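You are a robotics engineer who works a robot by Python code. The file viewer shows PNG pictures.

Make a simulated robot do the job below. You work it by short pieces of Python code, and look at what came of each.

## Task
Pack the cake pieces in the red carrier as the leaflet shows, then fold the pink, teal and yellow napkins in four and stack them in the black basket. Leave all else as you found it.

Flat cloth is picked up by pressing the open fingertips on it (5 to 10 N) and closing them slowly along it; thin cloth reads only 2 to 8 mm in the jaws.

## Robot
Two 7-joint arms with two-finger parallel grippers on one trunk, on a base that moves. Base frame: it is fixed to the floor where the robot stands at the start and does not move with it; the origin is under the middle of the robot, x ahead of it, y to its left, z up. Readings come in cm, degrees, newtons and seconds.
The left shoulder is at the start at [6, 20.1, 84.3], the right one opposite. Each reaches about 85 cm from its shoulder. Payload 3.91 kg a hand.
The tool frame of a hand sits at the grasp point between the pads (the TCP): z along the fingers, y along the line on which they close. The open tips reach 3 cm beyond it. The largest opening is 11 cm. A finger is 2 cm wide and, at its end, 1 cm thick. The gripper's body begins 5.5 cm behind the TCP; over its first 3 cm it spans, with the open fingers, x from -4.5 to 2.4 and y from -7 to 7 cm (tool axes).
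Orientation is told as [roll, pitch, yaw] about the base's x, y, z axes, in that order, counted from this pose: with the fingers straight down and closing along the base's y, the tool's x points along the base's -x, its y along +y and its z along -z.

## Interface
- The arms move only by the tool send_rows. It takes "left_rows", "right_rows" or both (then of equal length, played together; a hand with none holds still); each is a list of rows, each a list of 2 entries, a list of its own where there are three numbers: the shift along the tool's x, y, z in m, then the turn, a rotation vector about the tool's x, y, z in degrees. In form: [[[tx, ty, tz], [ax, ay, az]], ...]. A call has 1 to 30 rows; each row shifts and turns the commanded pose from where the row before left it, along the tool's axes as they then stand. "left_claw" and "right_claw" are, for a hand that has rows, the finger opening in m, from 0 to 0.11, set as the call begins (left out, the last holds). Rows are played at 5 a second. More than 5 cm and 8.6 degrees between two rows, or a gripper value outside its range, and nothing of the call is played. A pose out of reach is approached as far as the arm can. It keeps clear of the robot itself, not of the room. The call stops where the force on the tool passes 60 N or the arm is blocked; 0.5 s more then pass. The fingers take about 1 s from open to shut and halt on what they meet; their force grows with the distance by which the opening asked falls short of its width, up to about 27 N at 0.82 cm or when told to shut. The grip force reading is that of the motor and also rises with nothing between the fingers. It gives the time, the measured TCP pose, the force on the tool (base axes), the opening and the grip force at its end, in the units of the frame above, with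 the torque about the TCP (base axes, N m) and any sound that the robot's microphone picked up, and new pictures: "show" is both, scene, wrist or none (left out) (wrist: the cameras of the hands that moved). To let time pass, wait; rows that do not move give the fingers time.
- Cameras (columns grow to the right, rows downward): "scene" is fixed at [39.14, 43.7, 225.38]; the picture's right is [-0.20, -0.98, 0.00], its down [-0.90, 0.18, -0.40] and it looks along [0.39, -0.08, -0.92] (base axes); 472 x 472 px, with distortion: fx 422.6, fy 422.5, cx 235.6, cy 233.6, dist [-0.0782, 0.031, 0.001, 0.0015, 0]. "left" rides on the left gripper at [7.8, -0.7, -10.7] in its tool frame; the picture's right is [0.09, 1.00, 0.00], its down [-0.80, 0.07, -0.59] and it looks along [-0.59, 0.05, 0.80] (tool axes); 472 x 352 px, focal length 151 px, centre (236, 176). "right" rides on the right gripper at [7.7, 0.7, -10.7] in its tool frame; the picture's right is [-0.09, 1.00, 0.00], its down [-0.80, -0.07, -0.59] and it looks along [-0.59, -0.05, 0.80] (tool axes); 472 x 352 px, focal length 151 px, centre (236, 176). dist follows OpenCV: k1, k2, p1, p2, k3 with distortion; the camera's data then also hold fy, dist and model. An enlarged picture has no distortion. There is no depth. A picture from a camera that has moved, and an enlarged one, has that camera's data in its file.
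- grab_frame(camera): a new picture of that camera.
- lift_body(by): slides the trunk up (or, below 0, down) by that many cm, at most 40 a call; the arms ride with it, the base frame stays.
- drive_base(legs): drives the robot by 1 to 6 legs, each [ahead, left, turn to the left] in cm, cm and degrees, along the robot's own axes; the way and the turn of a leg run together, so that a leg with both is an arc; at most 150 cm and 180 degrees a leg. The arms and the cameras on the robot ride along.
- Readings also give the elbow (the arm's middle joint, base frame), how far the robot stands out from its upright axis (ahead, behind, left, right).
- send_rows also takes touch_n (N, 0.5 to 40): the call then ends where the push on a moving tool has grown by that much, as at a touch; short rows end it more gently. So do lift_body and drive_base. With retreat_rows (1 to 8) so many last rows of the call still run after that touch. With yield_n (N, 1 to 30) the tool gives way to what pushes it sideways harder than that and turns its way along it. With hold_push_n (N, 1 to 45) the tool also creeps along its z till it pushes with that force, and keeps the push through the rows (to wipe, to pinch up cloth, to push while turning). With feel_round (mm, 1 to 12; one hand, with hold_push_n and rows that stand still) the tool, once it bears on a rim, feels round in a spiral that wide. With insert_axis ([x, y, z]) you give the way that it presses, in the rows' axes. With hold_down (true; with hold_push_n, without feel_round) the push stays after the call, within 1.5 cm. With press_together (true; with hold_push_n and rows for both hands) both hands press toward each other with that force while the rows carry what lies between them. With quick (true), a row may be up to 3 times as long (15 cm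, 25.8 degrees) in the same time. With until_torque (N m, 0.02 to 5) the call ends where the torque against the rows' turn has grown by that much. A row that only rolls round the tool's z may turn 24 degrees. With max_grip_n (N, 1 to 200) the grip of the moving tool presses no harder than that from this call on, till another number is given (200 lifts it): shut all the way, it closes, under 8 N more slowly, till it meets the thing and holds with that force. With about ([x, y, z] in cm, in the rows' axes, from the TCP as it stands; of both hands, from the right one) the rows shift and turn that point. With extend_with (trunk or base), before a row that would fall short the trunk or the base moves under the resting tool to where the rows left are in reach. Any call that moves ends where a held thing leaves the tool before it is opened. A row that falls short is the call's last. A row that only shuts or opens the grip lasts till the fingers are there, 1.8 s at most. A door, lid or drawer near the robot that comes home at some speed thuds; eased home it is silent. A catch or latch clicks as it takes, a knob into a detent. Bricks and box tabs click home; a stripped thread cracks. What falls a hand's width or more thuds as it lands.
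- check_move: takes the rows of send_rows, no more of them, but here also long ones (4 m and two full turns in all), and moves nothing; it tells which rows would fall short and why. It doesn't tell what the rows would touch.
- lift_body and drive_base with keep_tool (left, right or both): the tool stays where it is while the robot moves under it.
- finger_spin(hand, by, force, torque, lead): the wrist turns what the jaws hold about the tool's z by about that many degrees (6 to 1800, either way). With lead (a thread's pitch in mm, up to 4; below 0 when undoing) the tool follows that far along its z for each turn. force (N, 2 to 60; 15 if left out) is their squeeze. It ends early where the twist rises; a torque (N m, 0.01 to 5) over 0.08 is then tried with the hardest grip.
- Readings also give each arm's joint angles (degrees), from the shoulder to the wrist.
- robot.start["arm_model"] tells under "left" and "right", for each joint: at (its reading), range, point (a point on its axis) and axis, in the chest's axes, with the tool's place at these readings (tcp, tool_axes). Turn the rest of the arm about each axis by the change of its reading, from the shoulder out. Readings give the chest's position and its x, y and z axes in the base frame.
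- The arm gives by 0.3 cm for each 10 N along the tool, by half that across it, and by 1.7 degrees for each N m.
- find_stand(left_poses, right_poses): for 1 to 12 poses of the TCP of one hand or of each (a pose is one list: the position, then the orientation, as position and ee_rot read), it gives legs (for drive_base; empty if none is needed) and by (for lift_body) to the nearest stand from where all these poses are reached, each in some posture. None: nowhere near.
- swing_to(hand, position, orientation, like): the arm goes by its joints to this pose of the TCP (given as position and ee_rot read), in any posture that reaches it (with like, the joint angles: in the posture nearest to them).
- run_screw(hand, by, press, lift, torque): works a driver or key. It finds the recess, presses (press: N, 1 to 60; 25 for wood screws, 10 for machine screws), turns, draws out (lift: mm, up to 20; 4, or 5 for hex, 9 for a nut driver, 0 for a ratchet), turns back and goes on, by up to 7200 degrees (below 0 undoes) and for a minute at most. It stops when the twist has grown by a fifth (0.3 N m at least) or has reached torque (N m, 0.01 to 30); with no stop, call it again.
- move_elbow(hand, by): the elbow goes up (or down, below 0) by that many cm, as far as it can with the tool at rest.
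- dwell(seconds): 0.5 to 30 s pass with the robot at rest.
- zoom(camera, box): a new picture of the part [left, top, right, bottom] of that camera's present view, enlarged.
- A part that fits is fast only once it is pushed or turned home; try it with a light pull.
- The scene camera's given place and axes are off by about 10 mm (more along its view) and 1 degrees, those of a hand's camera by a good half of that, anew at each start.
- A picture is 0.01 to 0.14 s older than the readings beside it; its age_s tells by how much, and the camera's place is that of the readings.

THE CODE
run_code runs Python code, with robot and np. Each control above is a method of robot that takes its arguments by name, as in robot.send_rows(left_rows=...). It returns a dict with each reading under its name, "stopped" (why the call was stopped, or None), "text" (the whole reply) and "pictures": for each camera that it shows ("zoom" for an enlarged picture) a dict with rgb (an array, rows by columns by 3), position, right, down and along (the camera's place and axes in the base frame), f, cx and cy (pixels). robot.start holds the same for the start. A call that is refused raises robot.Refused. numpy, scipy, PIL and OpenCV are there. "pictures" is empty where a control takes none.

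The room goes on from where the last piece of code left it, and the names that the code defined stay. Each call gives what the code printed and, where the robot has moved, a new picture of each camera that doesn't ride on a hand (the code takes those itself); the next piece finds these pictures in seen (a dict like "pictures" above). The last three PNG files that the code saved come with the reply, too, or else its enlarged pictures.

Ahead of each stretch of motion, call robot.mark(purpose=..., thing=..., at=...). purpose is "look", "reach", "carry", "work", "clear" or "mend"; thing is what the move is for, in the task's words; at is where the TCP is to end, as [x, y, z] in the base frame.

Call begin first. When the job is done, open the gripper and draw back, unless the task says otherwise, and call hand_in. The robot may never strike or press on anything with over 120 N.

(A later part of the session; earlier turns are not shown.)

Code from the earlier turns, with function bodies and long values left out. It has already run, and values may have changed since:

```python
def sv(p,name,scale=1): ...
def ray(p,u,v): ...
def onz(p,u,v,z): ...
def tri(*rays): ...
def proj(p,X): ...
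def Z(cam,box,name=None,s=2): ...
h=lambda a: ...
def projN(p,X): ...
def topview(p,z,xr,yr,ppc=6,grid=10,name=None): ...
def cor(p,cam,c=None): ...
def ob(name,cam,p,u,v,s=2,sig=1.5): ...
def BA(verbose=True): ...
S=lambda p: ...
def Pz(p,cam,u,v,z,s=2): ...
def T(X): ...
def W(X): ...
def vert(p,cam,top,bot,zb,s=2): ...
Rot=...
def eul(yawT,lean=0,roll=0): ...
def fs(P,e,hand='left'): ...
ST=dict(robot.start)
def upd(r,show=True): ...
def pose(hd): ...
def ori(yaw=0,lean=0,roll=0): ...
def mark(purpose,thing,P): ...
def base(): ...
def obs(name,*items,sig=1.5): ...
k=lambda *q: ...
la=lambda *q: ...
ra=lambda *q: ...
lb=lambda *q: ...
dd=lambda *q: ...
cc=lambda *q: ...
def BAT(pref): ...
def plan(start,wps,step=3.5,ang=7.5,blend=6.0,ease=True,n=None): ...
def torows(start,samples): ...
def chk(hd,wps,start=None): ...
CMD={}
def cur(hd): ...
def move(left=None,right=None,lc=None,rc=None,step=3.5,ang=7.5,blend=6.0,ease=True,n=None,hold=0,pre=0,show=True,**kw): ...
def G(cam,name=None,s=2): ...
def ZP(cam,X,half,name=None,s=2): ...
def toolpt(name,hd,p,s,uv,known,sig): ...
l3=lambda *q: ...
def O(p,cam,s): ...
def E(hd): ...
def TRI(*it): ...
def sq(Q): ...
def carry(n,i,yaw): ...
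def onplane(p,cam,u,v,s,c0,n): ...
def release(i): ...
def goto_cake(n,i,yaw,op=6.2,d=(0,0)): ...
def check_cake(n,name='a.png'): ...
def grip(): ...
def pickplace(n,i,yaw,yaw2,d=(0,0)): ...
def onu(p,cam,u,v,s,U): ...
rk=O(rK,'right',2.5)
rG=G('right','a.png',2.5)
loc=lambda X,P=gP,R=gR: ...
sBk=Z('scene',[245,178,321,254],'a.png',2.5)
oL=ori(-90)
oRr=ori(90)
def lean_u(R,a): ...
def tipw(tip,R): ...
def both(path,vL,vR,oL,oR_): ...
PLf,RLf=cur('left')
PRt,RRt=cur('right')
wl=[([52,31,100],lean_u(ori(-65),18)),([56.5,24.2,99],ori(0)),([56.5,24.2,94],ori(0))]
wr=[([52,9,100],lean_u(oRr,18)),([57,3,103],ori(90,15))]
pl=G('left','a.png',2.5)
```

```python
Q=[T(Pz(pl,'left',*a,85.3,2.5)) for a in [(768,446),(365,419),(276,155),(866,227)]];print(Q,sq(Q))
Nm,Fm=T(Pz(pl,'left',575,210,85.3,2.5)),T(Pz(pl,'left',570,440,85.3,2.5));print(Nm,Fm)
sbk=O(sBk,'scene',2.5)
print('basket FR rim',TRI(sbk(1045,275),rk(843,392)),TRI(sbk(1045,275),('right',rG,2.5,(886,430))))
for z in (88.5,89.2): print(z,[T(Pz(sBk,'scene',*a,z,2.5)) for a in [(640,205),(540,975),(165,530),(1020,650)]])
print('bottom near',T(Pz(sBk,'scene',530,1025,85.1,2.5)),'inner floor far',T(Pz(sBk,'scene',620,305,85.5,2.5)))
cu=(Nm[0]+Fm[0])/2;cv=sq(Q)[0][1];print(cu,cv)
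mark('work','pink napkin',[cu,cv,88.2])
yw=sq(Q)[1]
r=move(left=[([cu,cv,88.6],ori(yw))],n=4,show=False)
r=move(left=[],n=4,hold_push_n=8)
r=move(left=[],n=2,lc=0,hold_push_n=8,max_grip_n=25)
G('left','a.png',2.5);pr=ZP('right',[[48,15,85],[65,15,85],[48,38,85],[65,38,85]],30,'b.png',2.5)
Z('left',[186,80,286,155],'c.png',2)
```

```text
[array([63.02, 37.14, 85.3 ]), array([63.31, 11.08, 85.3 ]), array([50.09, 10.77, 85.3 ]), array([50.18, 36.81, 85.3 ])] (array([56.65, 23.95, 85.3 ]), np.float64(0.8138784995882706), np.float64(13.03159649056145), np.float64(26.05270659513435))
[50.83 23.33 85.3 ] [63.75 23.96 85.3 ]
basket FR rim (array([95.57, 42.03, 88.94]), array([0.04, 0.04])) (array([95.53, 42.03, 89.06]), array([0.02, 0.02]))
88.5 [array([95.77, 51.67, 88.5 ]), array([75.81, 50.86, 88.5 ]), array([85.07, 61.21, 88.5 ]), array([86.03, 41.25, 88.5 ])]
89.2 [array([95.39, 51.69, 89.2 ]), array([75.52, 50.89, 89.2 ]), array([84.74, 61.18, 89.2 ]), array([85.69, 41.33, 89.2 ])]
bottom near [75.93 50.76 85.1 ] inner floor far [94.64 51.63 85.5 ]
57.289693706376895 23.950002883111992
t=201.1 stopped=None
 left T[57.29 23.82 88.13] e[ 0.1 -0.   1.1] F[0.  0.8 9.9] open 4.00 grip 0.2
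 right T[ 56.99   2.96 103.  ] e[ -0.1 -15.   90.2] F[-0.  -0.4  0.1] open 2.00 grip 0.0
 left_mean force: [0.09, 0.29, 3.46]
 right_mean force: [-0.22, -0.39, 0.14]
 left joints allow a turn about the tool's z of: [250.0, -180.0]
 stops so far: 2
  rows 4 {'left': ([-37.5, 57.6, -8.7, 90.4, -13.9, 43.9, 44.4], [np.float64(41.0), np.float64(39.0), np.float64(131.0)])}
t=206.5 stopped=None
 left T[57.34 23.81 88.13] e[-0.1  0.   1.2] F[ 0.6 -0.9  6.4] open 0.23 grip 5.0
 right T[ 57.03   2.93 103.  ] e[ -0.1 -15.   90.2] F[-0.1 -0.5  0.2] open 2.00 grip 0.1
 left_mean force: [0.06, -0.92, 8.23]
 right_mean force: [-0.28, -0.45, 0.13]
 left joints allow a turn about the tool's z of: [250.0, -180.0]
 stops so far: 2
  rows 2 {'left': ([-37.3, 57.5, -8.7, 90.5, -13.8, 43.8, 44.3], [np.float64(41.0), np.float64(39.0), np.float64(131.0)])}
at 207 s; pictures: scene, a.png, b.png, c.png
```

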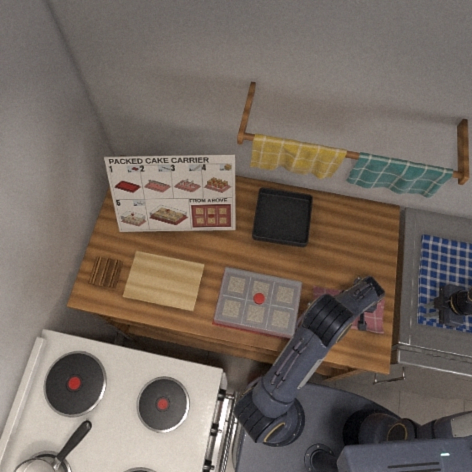

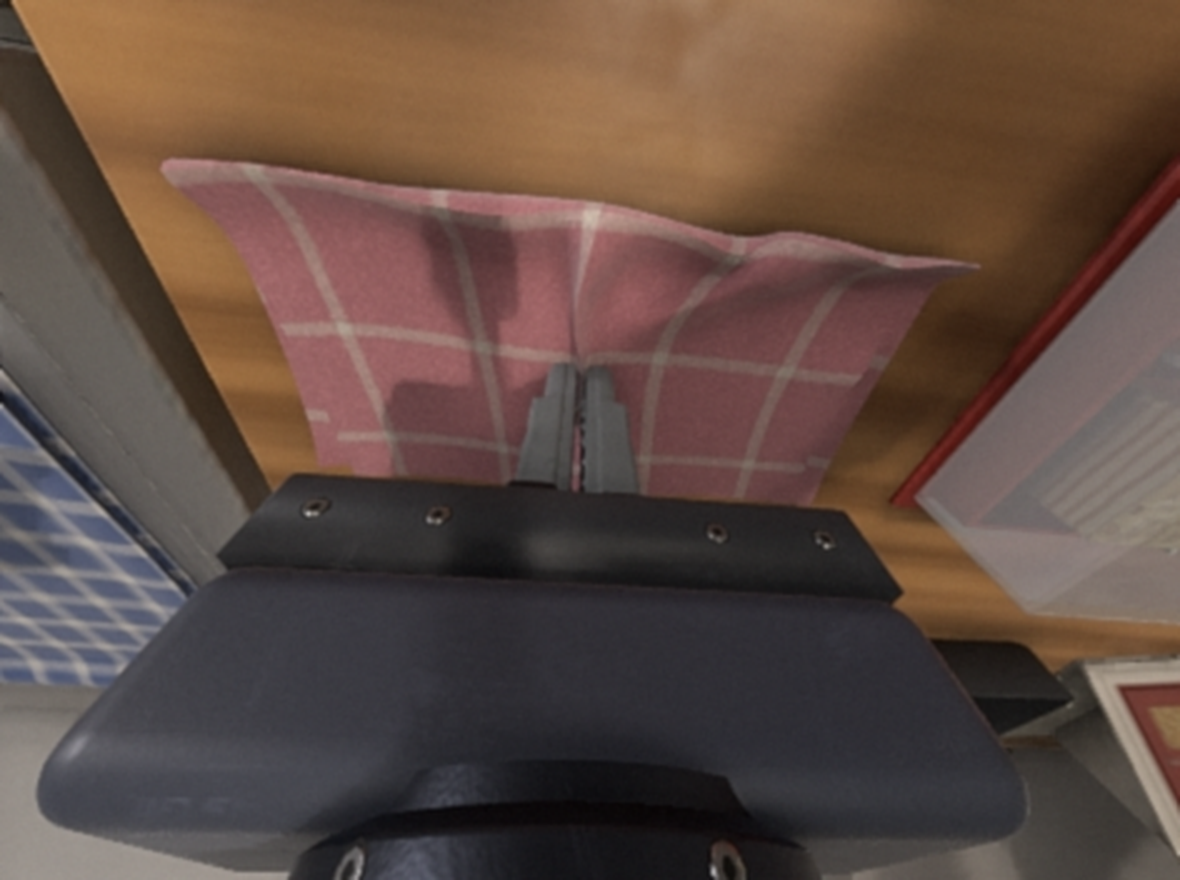

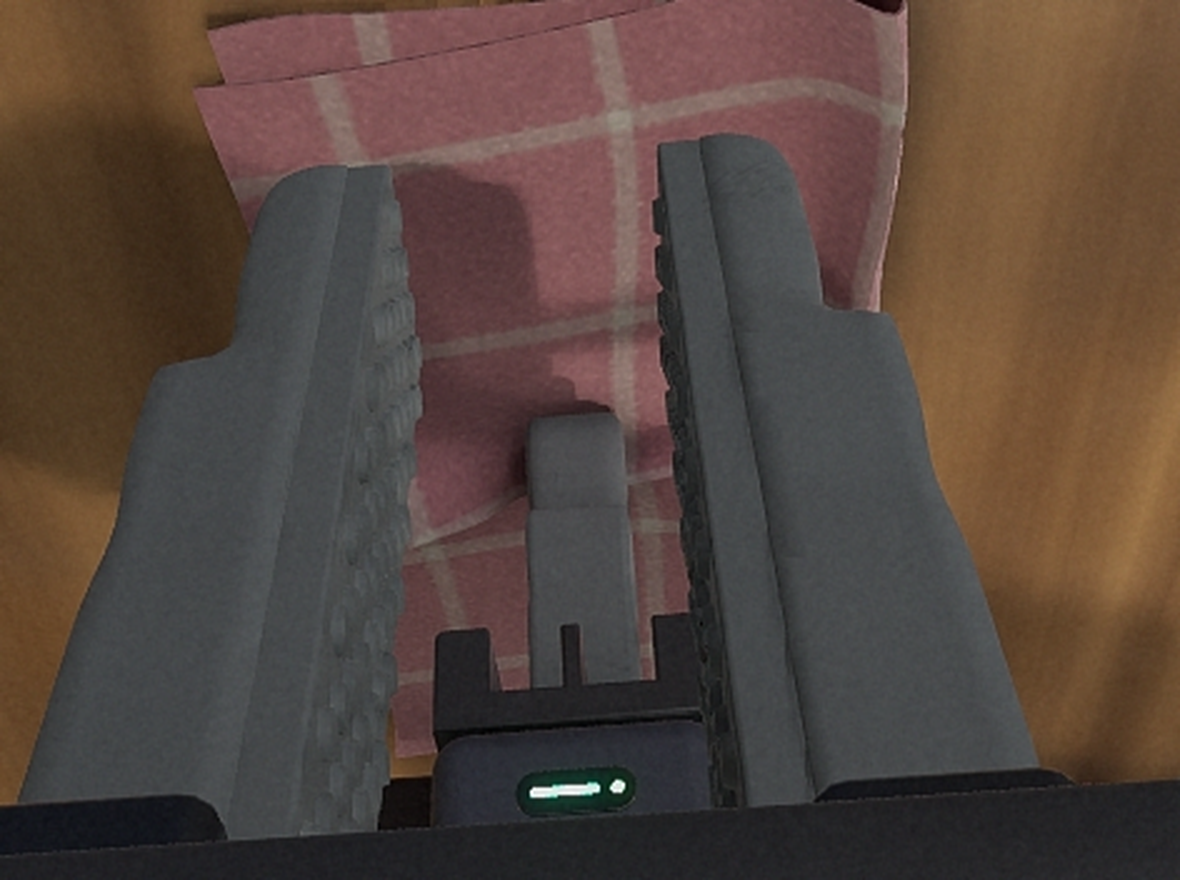

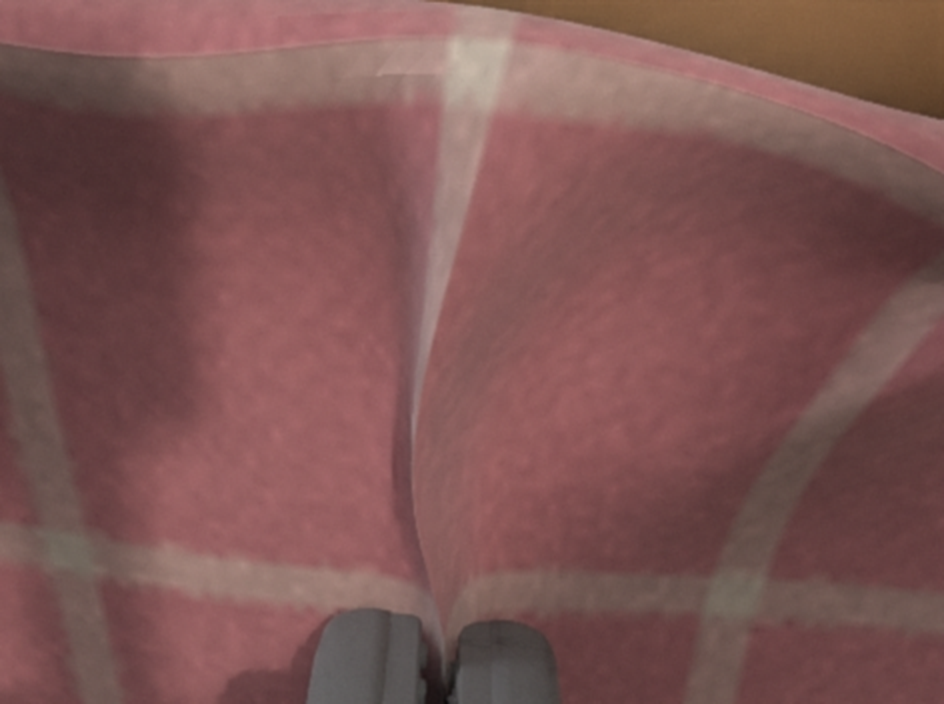

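```python
pl2=G('left')
pr2=ZP('right',[[48,8,85],[65,8,85],[48,20,85],[65,20,85]],30,'b.png',2.5)
sP=Z('scene',[300,270,400,345],'c.png',2.5)
pl3=Z('left',[290,80,420,210],'a.png',2.5)
print('right cam: bottom FR',T(Pz(pr,'right',208,30,85.2,2.5)),'top FR',T(Pz(pr,'right',194,88,85.3,2.5)))
print('scene FL',T(Pz(sP,'scene',0,0,85.2,2.5)))
print(robot.grab_frame(camera='left').keys())
```

```text
right cam: bottom FR [62.93 11.81 85.2 ] top FR [63.43 12.93 85.3 ]
scene FL [72.43 42.75 85.2 ]
dict_keys(['stopped', 'text', 'taken', 'pictures'])
at 207 s; pictures: b.png, c.png, a.png
```

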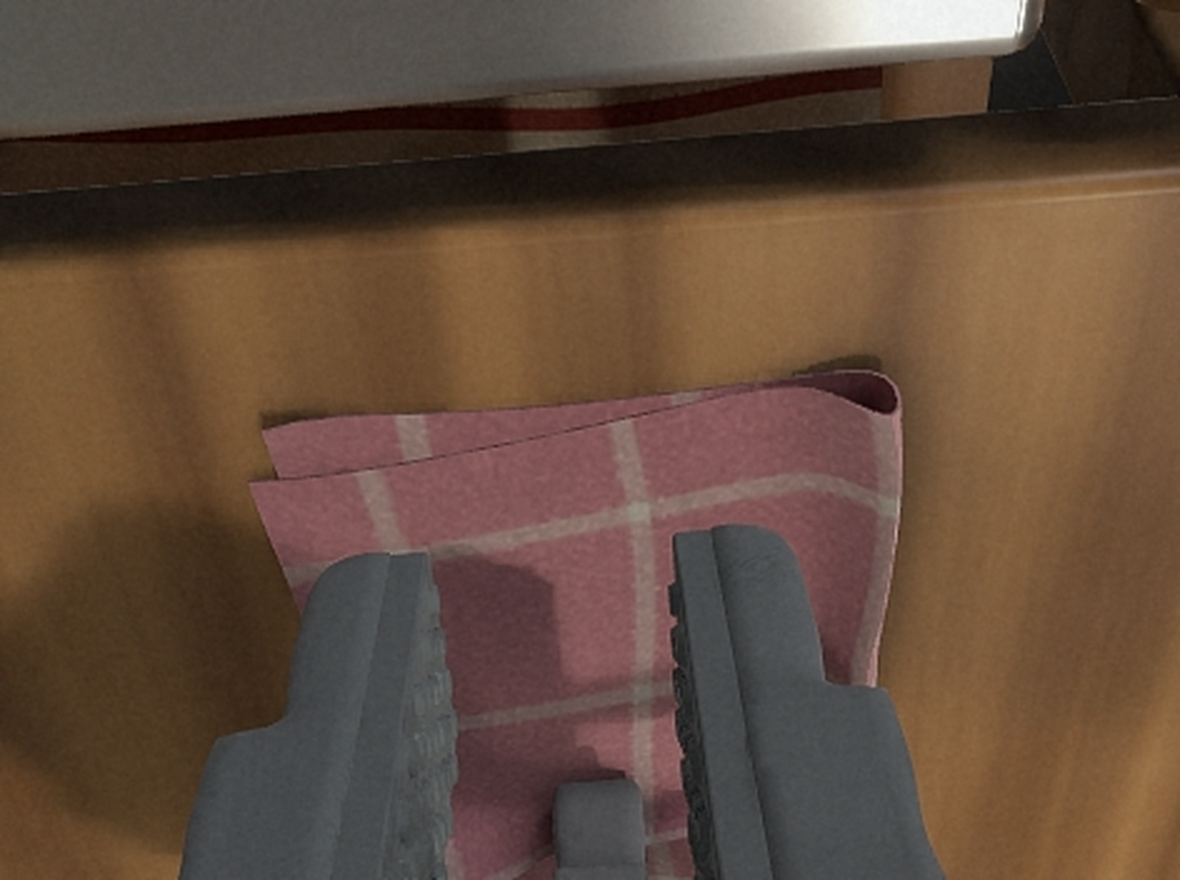

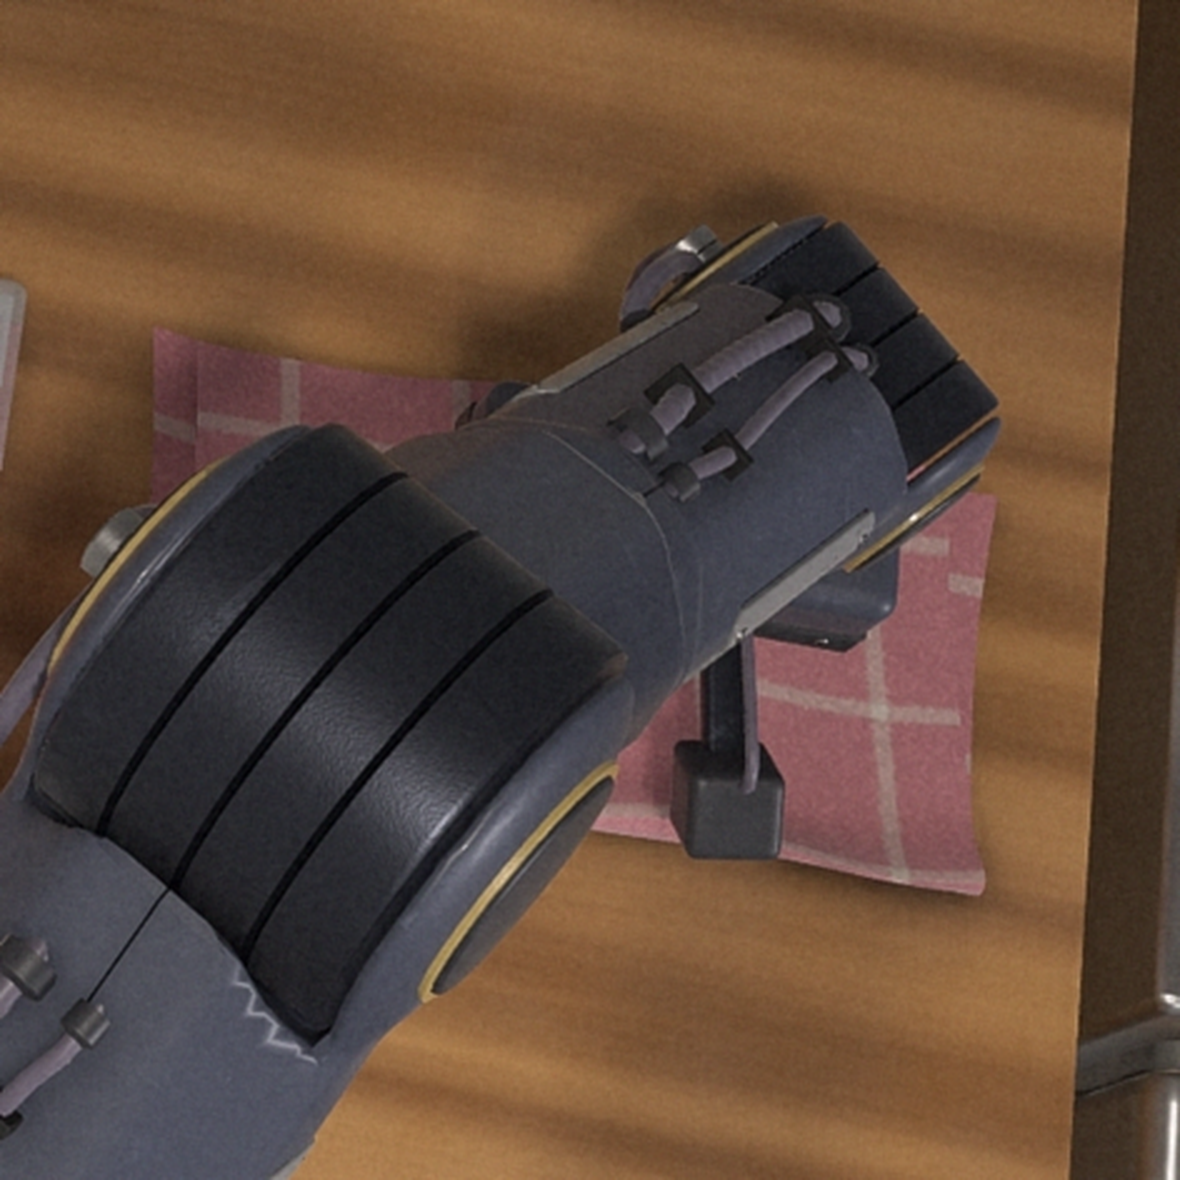

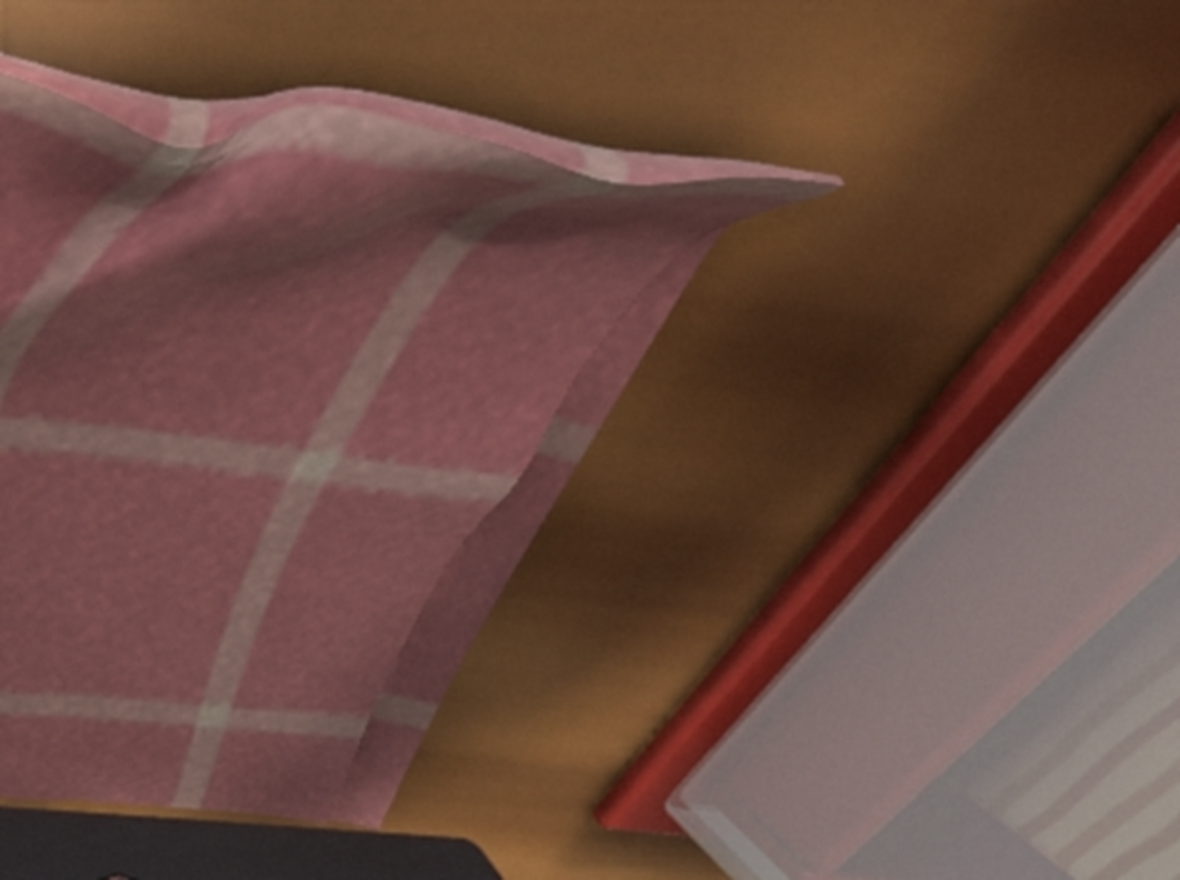

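```python
print('FL bottom',T(Pz(sP,'scene',155,329,85.2,2.5)),'top',T(Pz(sP,'scene',197,342,85.3,2.5)),'FR bottom',T(Pz(sP,'scene',996,496,85.2,2.5)),'NR',T(Pz(sP,'scene',984,890,86,2.5)))
Z('left',[206,130,256,200],'a.png',2.5)
print(ST['left_opening'])
```

```text
FL bottom [63.07 36.76 85.2 ] top [62.89 35.49 85.3 ] FR bottom [62.99 11.83 85.2 ] NR [51.23 11.68 86.  ]
0.23
at 207 s; pictures: a.png
```

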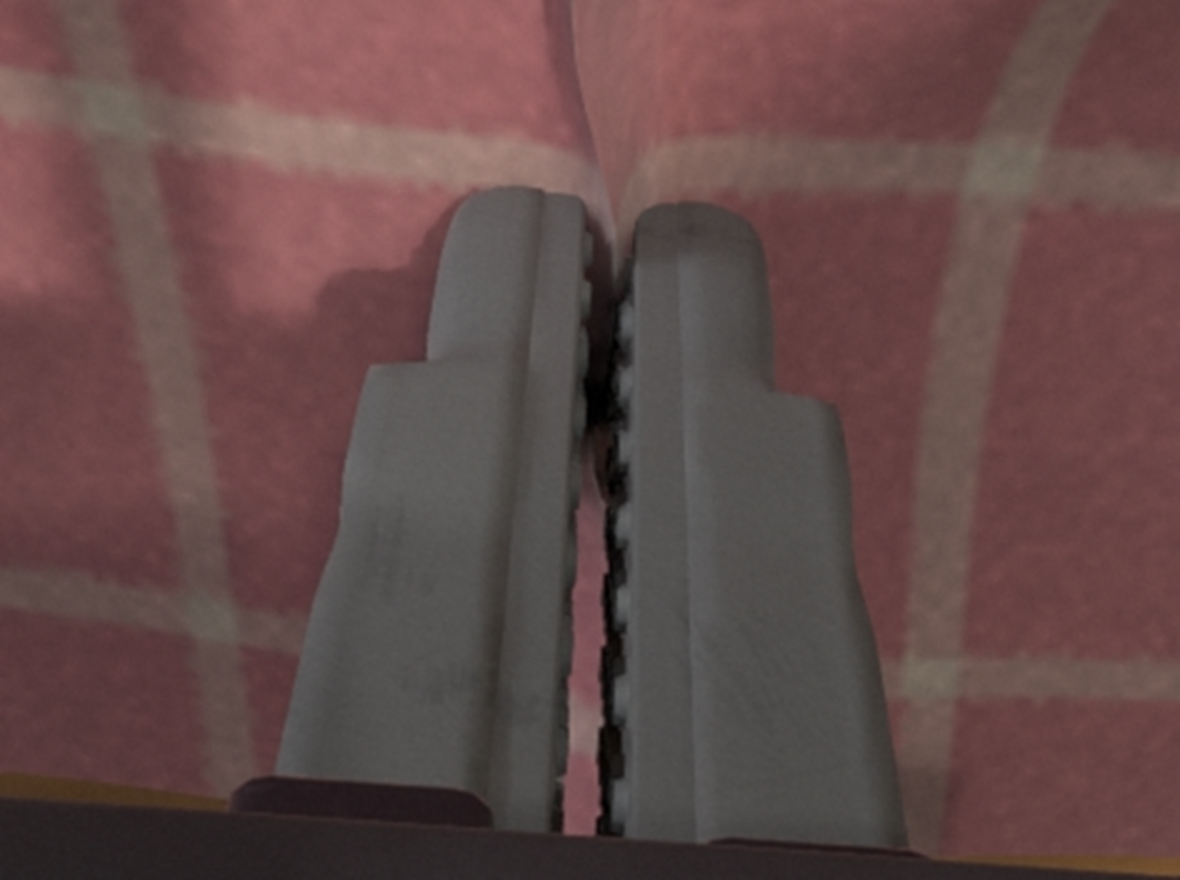

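```python
P,R=pose('left')
r=move(left=[(P+[0,0,4.3],R)],n=5,pre=1)
pl2=G('left','a.png',2.5)
pr2=ZP('right',[[48,8,85],[65,8,85],[48,30,85],[65,30,90]],30,'b.png',2.5)
sP=Z('scene',[300,270,400,345],'c.png',2.5)
```

```text
t=208.0 stopped=None
 left T[57.29 23.85 92.11] e[0.  0.2 1.1] F[0.6 0.3 0.2] open 0.22 grip 4.0
 right T[ 57.04   2.94 103.  ] e[ -0.1 -15.   90.2] F[-0.1 -0.5  0.2] open 2.00 grip 0.0
 left joints allow a turn about the tool's z of: [250.0, -180.0]
 stops so far: 2
  rows 6 {'left': ([-38.6, 52.9, -8.4, 90.0, -13.3, 49.2, 44.0], [np.float64(40.0), np.float64(40.0), np.float64(133.0)])}
at 208 s; pictures: scene, a.png, b.png, c.png
```

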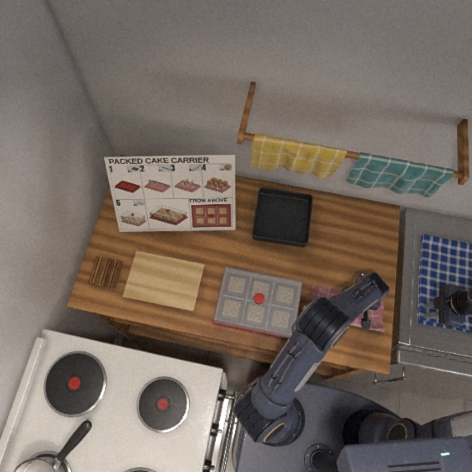

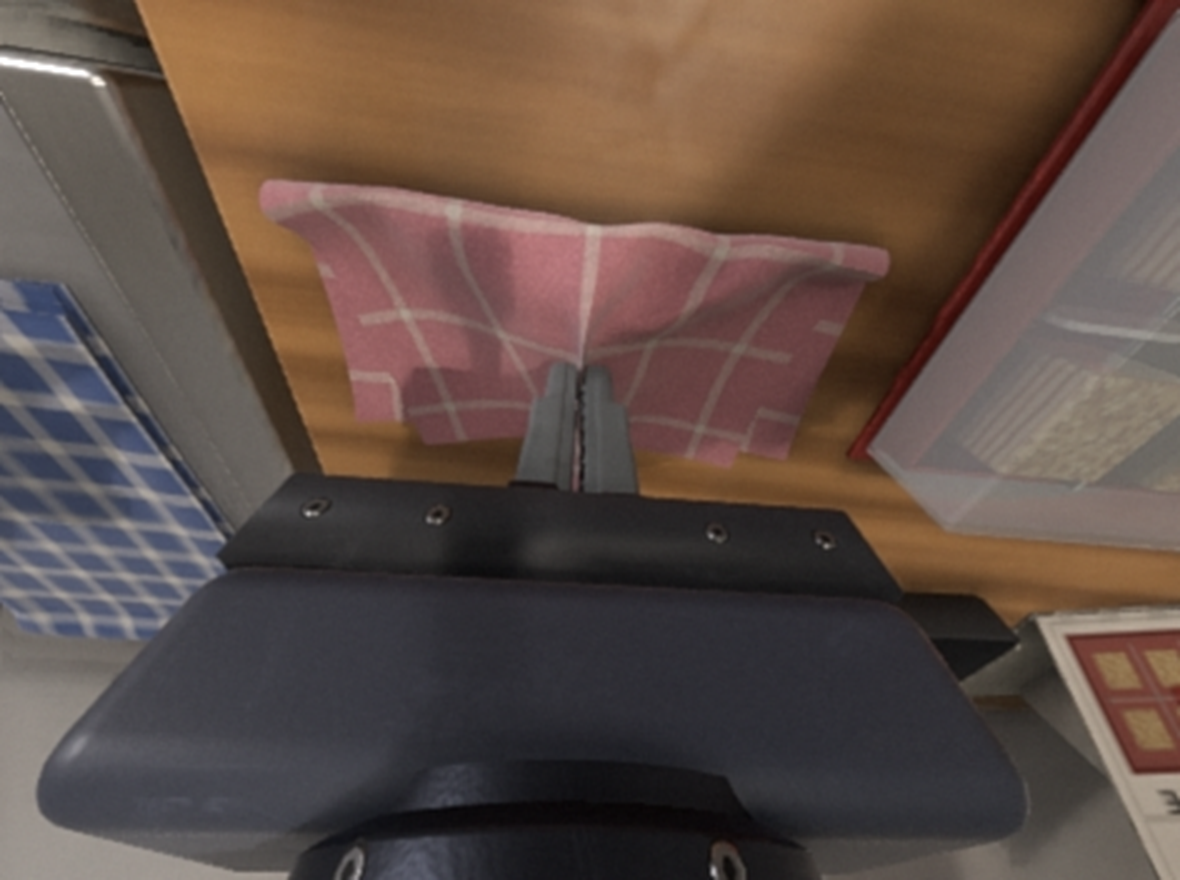

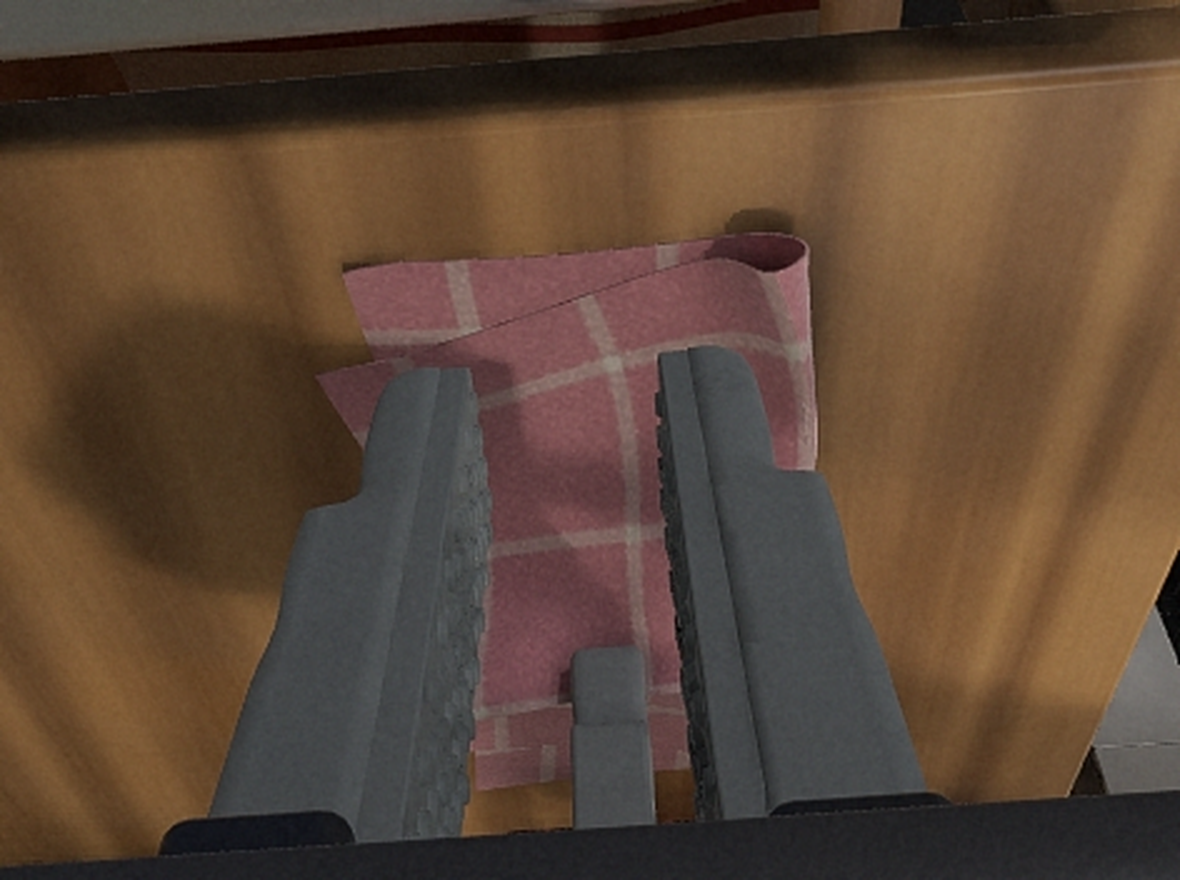

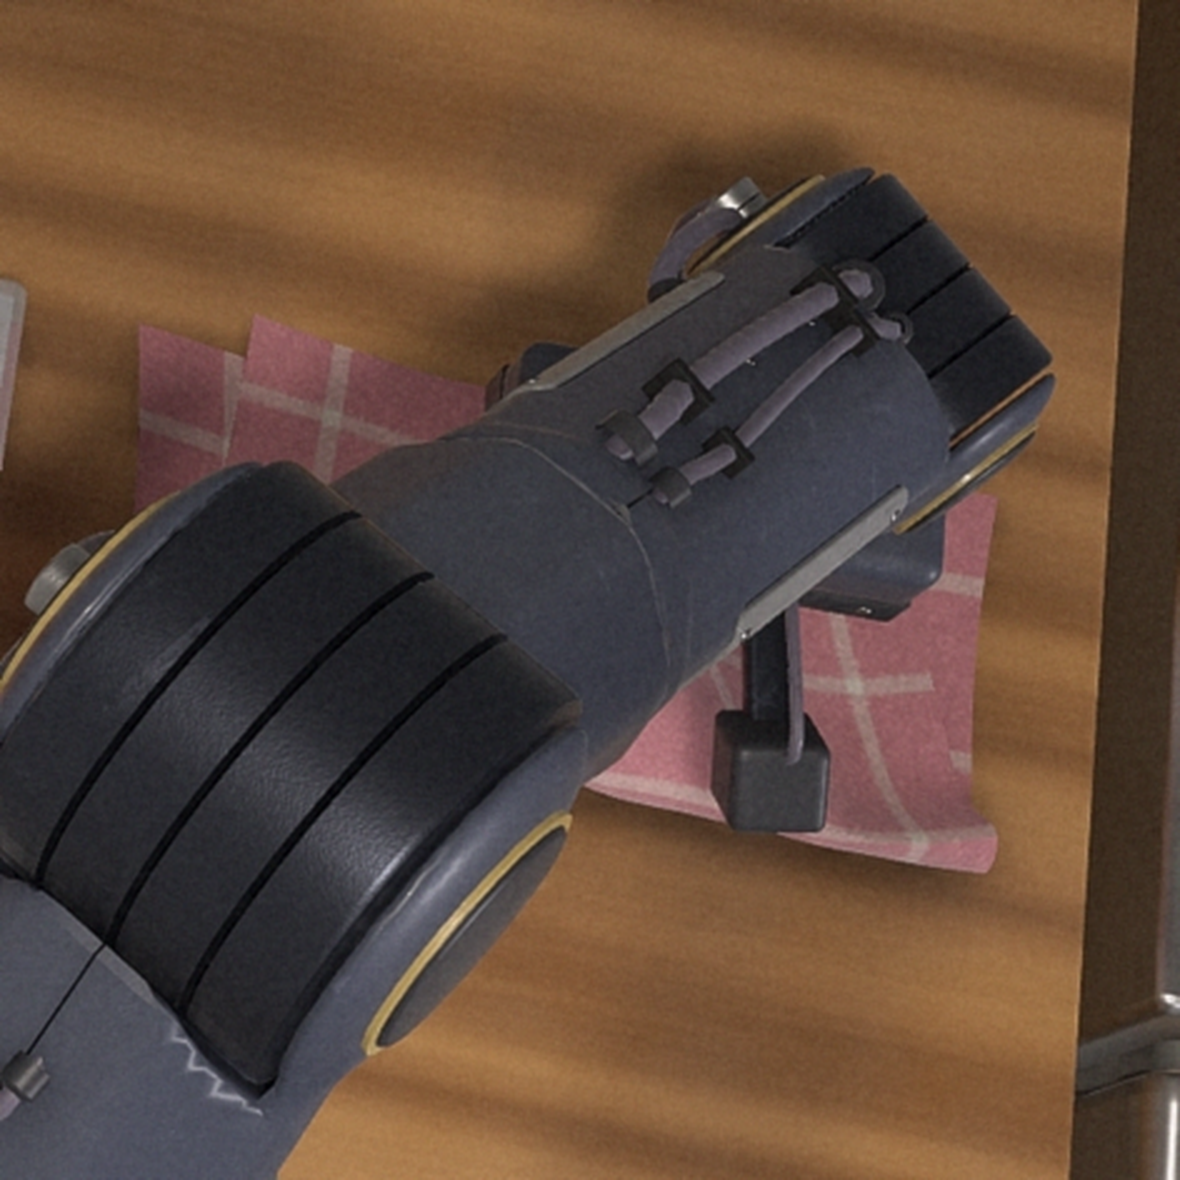

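```python
mark('mend','pink napkin',[57.3,23.85,88.2])
CMD.clear()
r=move(left=[([57.3,23.85,88.35],R)],n=6,show=False)
G('left','a.png',2)
r=move(left=[],n=3,hold_push_n=3,show=False)
r=move(left=[],n=6,lc=5.0,hold_push_n=3)
pl2=G('left','b.png',2)
pr2=ZP('right',[[48,8,85],[65,8,85],[48,30,85],[65,30,90]],30,'c.png',2)
```

```text
t=212.3 stopped=None
 left T[57.32 23.84 88.14] e[-0.  -0.2  1.1] F[0.1 0.5 3.3] open 5.02 grip 0.3
 right T[ 57.04   2.94 102.99] e[ -0.1 -15.   90.2] F[-0.1 -0.5  0.1] open 2.00 grip 0.0
 left_mean force: [0.29, 0.24, 2.14]
 right_mean force: [-0.26, -0.45, 0.09]
 left joints allow a turn about the tool's z of: [250.0, -180.0]
 stops so far: 2
  rows 6 {'left': ([-37.7, 57.5, -9.0, 90.7, -13.8, 43.5, 44.4], [np.float64(41.0), np.float64(39.0), np.float64(131.0)])}
at 212 s; pictures: scene, a.png, b.png, c.png
```

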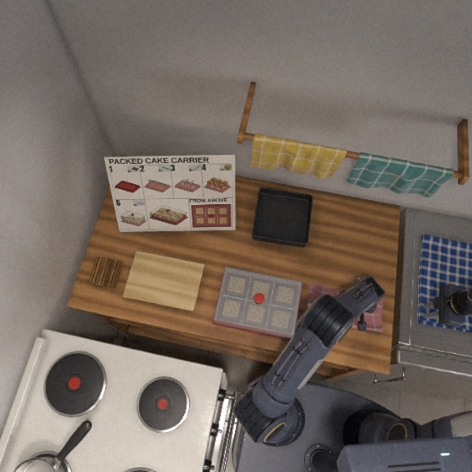

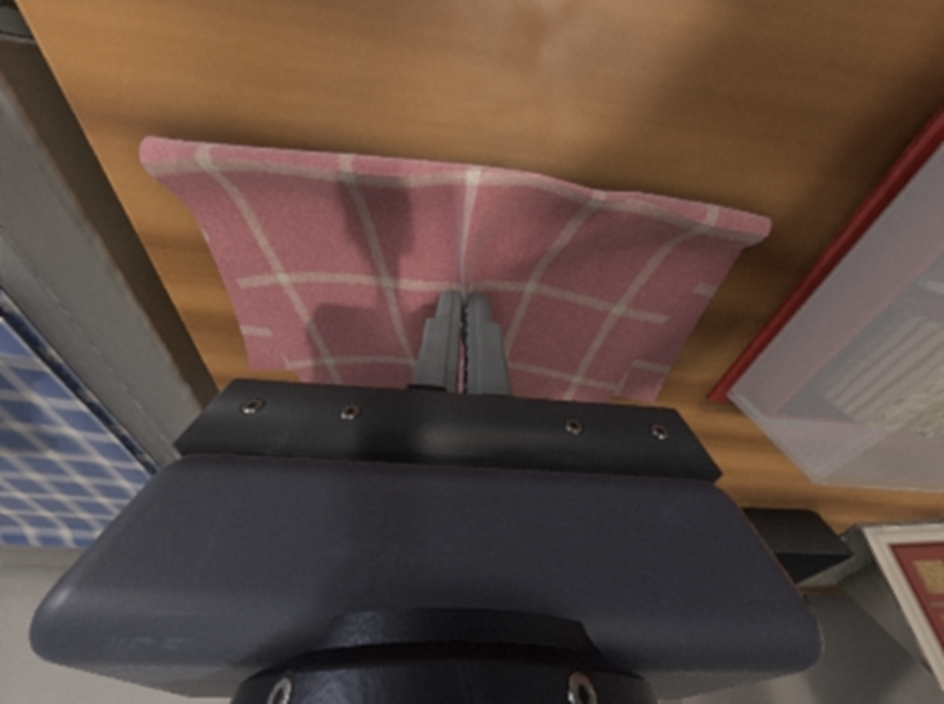

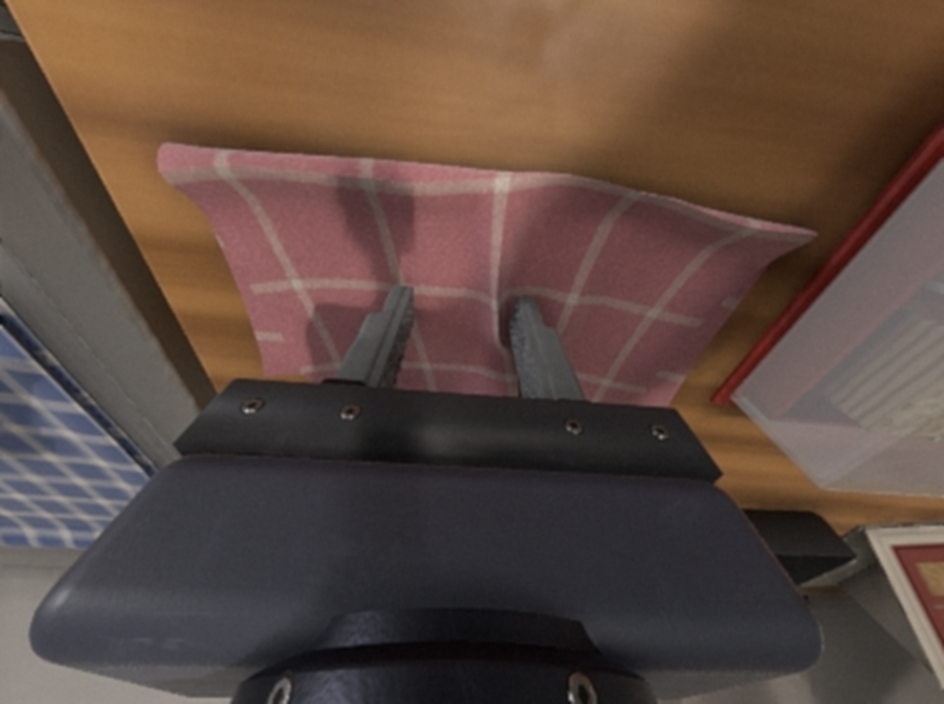

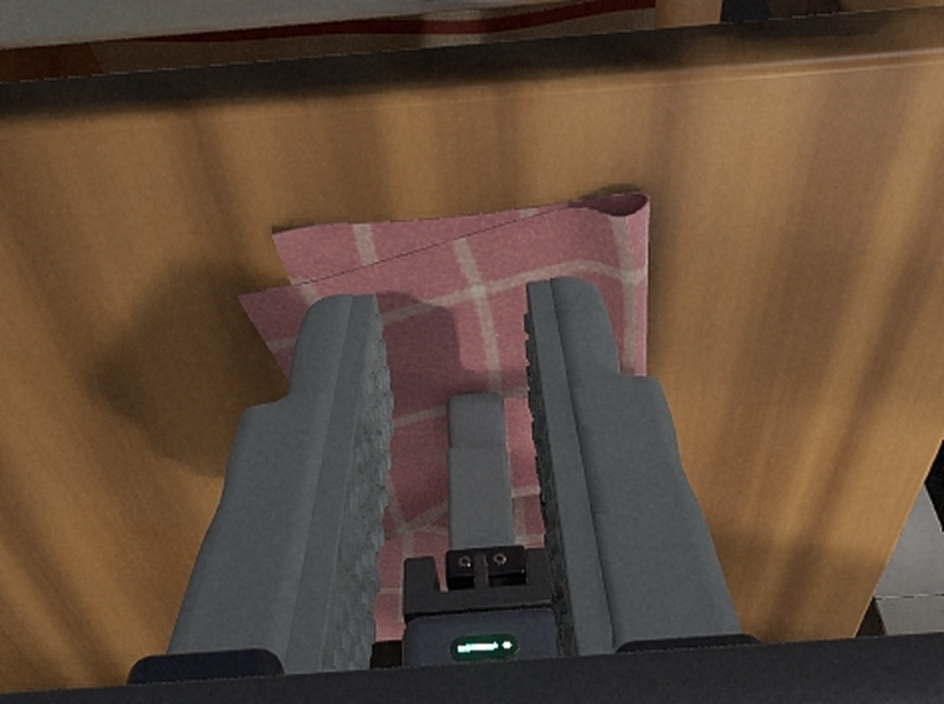

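```python
CMD.clear()
P,R=pose('left')
mark('mend','pink napkin',[59.3,31,88.1])
r=move(left=[(P+[0,0,3.2],R),([59.3,30.8,91.5],ori(0)),([59.3,30.8,88.7],ori(0))],right=[([59.3,17,95],ori(90)),([59.3,17,88.5],ori(90))],lc=3.5,step=3,blend=1.5)
G('left','a.png',2);G('right','b.png',2)
```

```text
t=214.9 stopped=None
 left T[59.26 30.9  88.55] e[0.1 0.  0.1] F[0.3 0.4 0. ] open 3.49 grip 0.1
 right T[59.33 17.05 88.47] e[ 0.   0.1 89.8] F[ 0.1 -0.6  0.2] open 2.00 grip 0.0
 left joints allow a turn about the tool's z of: [240.0, -190.0]
 right joints allow a turn about the tool's z of: [300.0, -140.0]
 stops so far: 2
  rows 10 {'left': ([-30.2, 52.5, -10.2, 94.7, -15.6, 42.3, 36.1], [np.float64(42.0), np.float64(43.0), np.float64(132.0)]), 'right': ([-12.4, 45.3, -0.9, 101.1, -29.5, 41.7, -54.8], [np.float64(42.0), np.float64(5.0), np.float64(132.0)])}
at 215 s; pictures: scene, a.png, b.png
```

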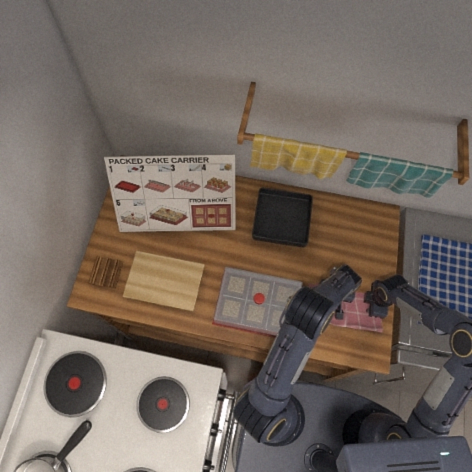

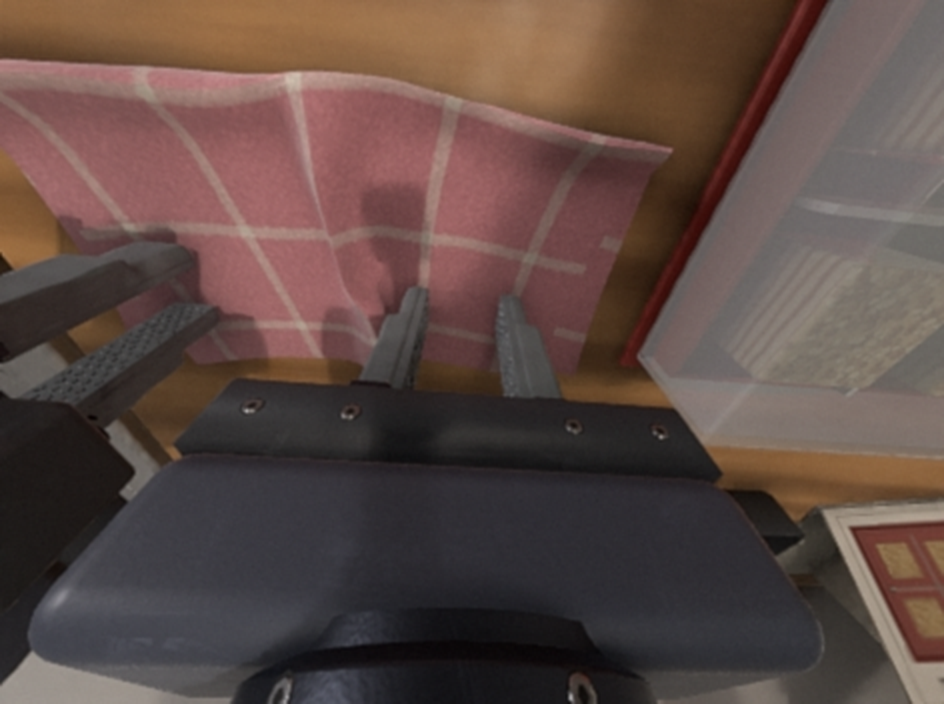

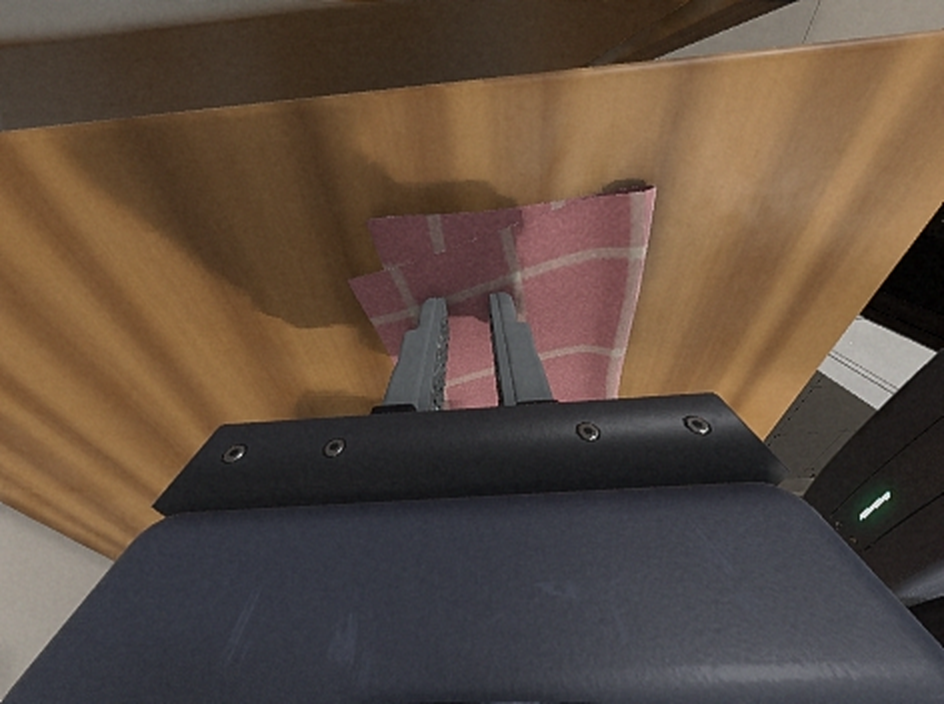

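```python
r=move(left=[],right=[],n=4,hold_push_n=4,show=False)
Pl,Rl=pose('left');Pr,Rr=pose('right')
r=move(left=[(Pl+[0,0.7,0],Rl)],right=[(Pr+[-0.3,-3.0,0],Rr)],n=8,hold_push_n=4)
G('left','a.png',2);G('right','b.png',2)
```

```text
t=218.0 stopped=None
 left T[59.3  31.44 88.14] e[-0.1 -0.1 -0. ] F[-0.2 -2.3  4.4] open 3.49 grip 0.1
 right T[59.   14.17 88.17] e[-0.1 -0.1 89.9] F[0.7 2.8 4.4] open 2.00 grip 0.1
 left joints allow a turn about the tool's z of: [240.0, -190.0]
 right joints allow a turn about the tool's z of: [300.0, -140.0]
 stops so far: 2
  rows 8 {'left': ([-29.4, 52.6, -10.3, 95.1, -15.7, 41.4, 35.4], [np.float64(42.0), np.float64(44.0), np.float64(132.0)]), 'right': ([-8.8, 43.5, -1.3, 102.9, -30.2, 40.3, -57.9], [np.float64(42.0), np.float64(4.0), np.float64(132.0)])}
at 218 s; pictures: scene, a.png, b.png
```

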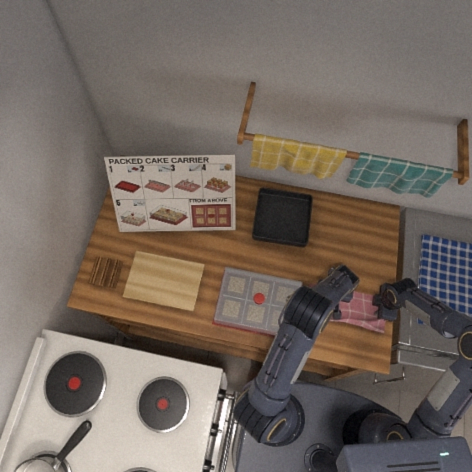

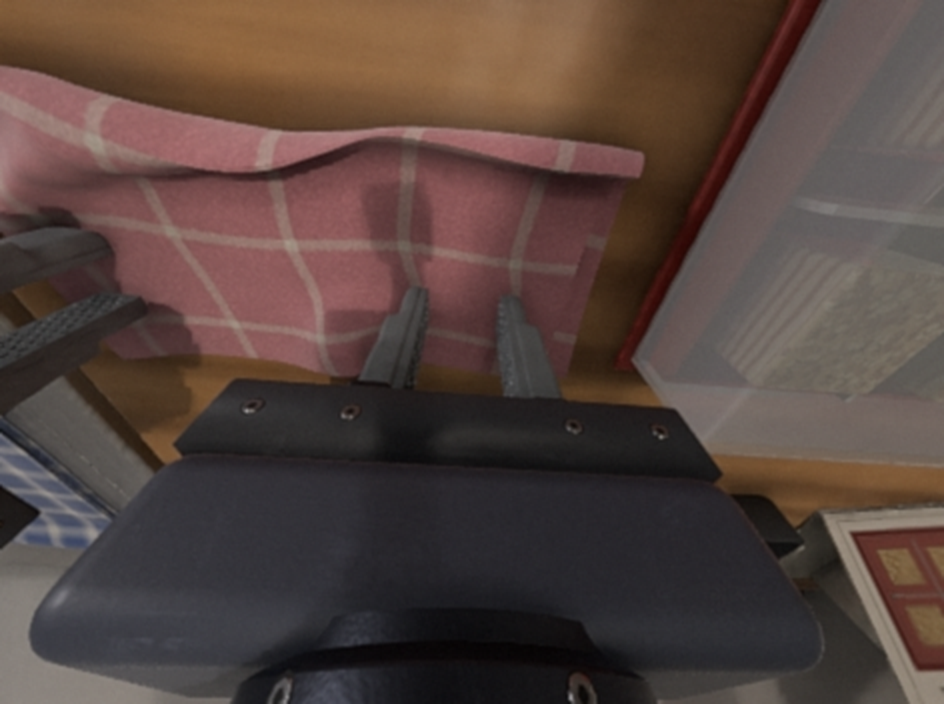

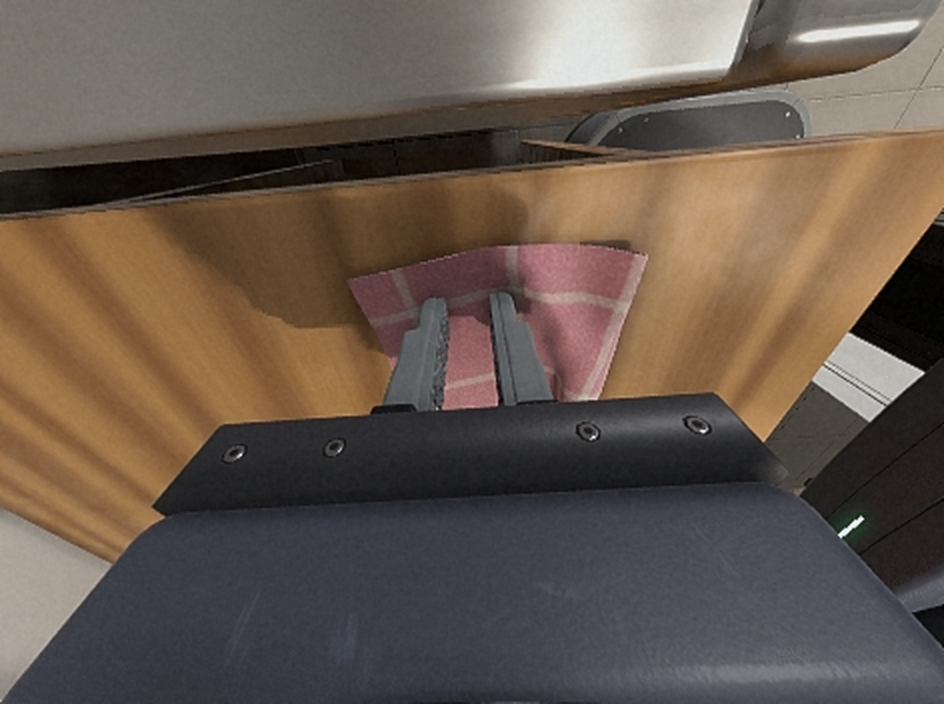

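```python
CMD.clear()
Pl,Rl=pose('left');Pr,Rr=pose('right')
mark('reach','pink napkin',[57.5,35,88.1])
r=move(left=[(Pl+[0,0,3.5],Rl),([57.8,34.5,93.5],ori(0))],right=[(Pr+[0,0,4],Rr),([57.5,8,100],ori(90,10))],step=3,blend=2)
pl=G('left','a.png',2.5);pr=G('right','b.png',2.5)
sP=Z('scene',[300,260,400,345],'c.png',2)
```

```text
t=220.0 stopped=None
 left T[57.84 34.58 93.34] e[0.1 0.  0.1] F[0.4 0.1 0.1] open 3.49 grip 0.1
 right T[57.52  7.9  99.93] e[ 0.3 -9.7 89.9] F[ 0.1 -0.3 -0.1] open 2.00 grip 0.1
 left joints allow a turn about the tool's z of: [240.0, -200.0]
 right joints allow a turn about the tool's z of: [320.0, -130.0]
 stops so far: 2
  rows 7 {'left': ([-29.3, 42.5, -10.8, 100.2, -16.1, 46.2, 33.2], [np.float64(39.0), np.float64(47.0), np.float64(136.0)]), 'right': ([5.0, 23.8, 7.1, 102.4, -16.2, 55.5, -79.2], [np.float64(32.0), np.float64(-3.0), np.float64(137.0)])}
at 220 s; pictures: scene, a.png, b.png, c.png
```

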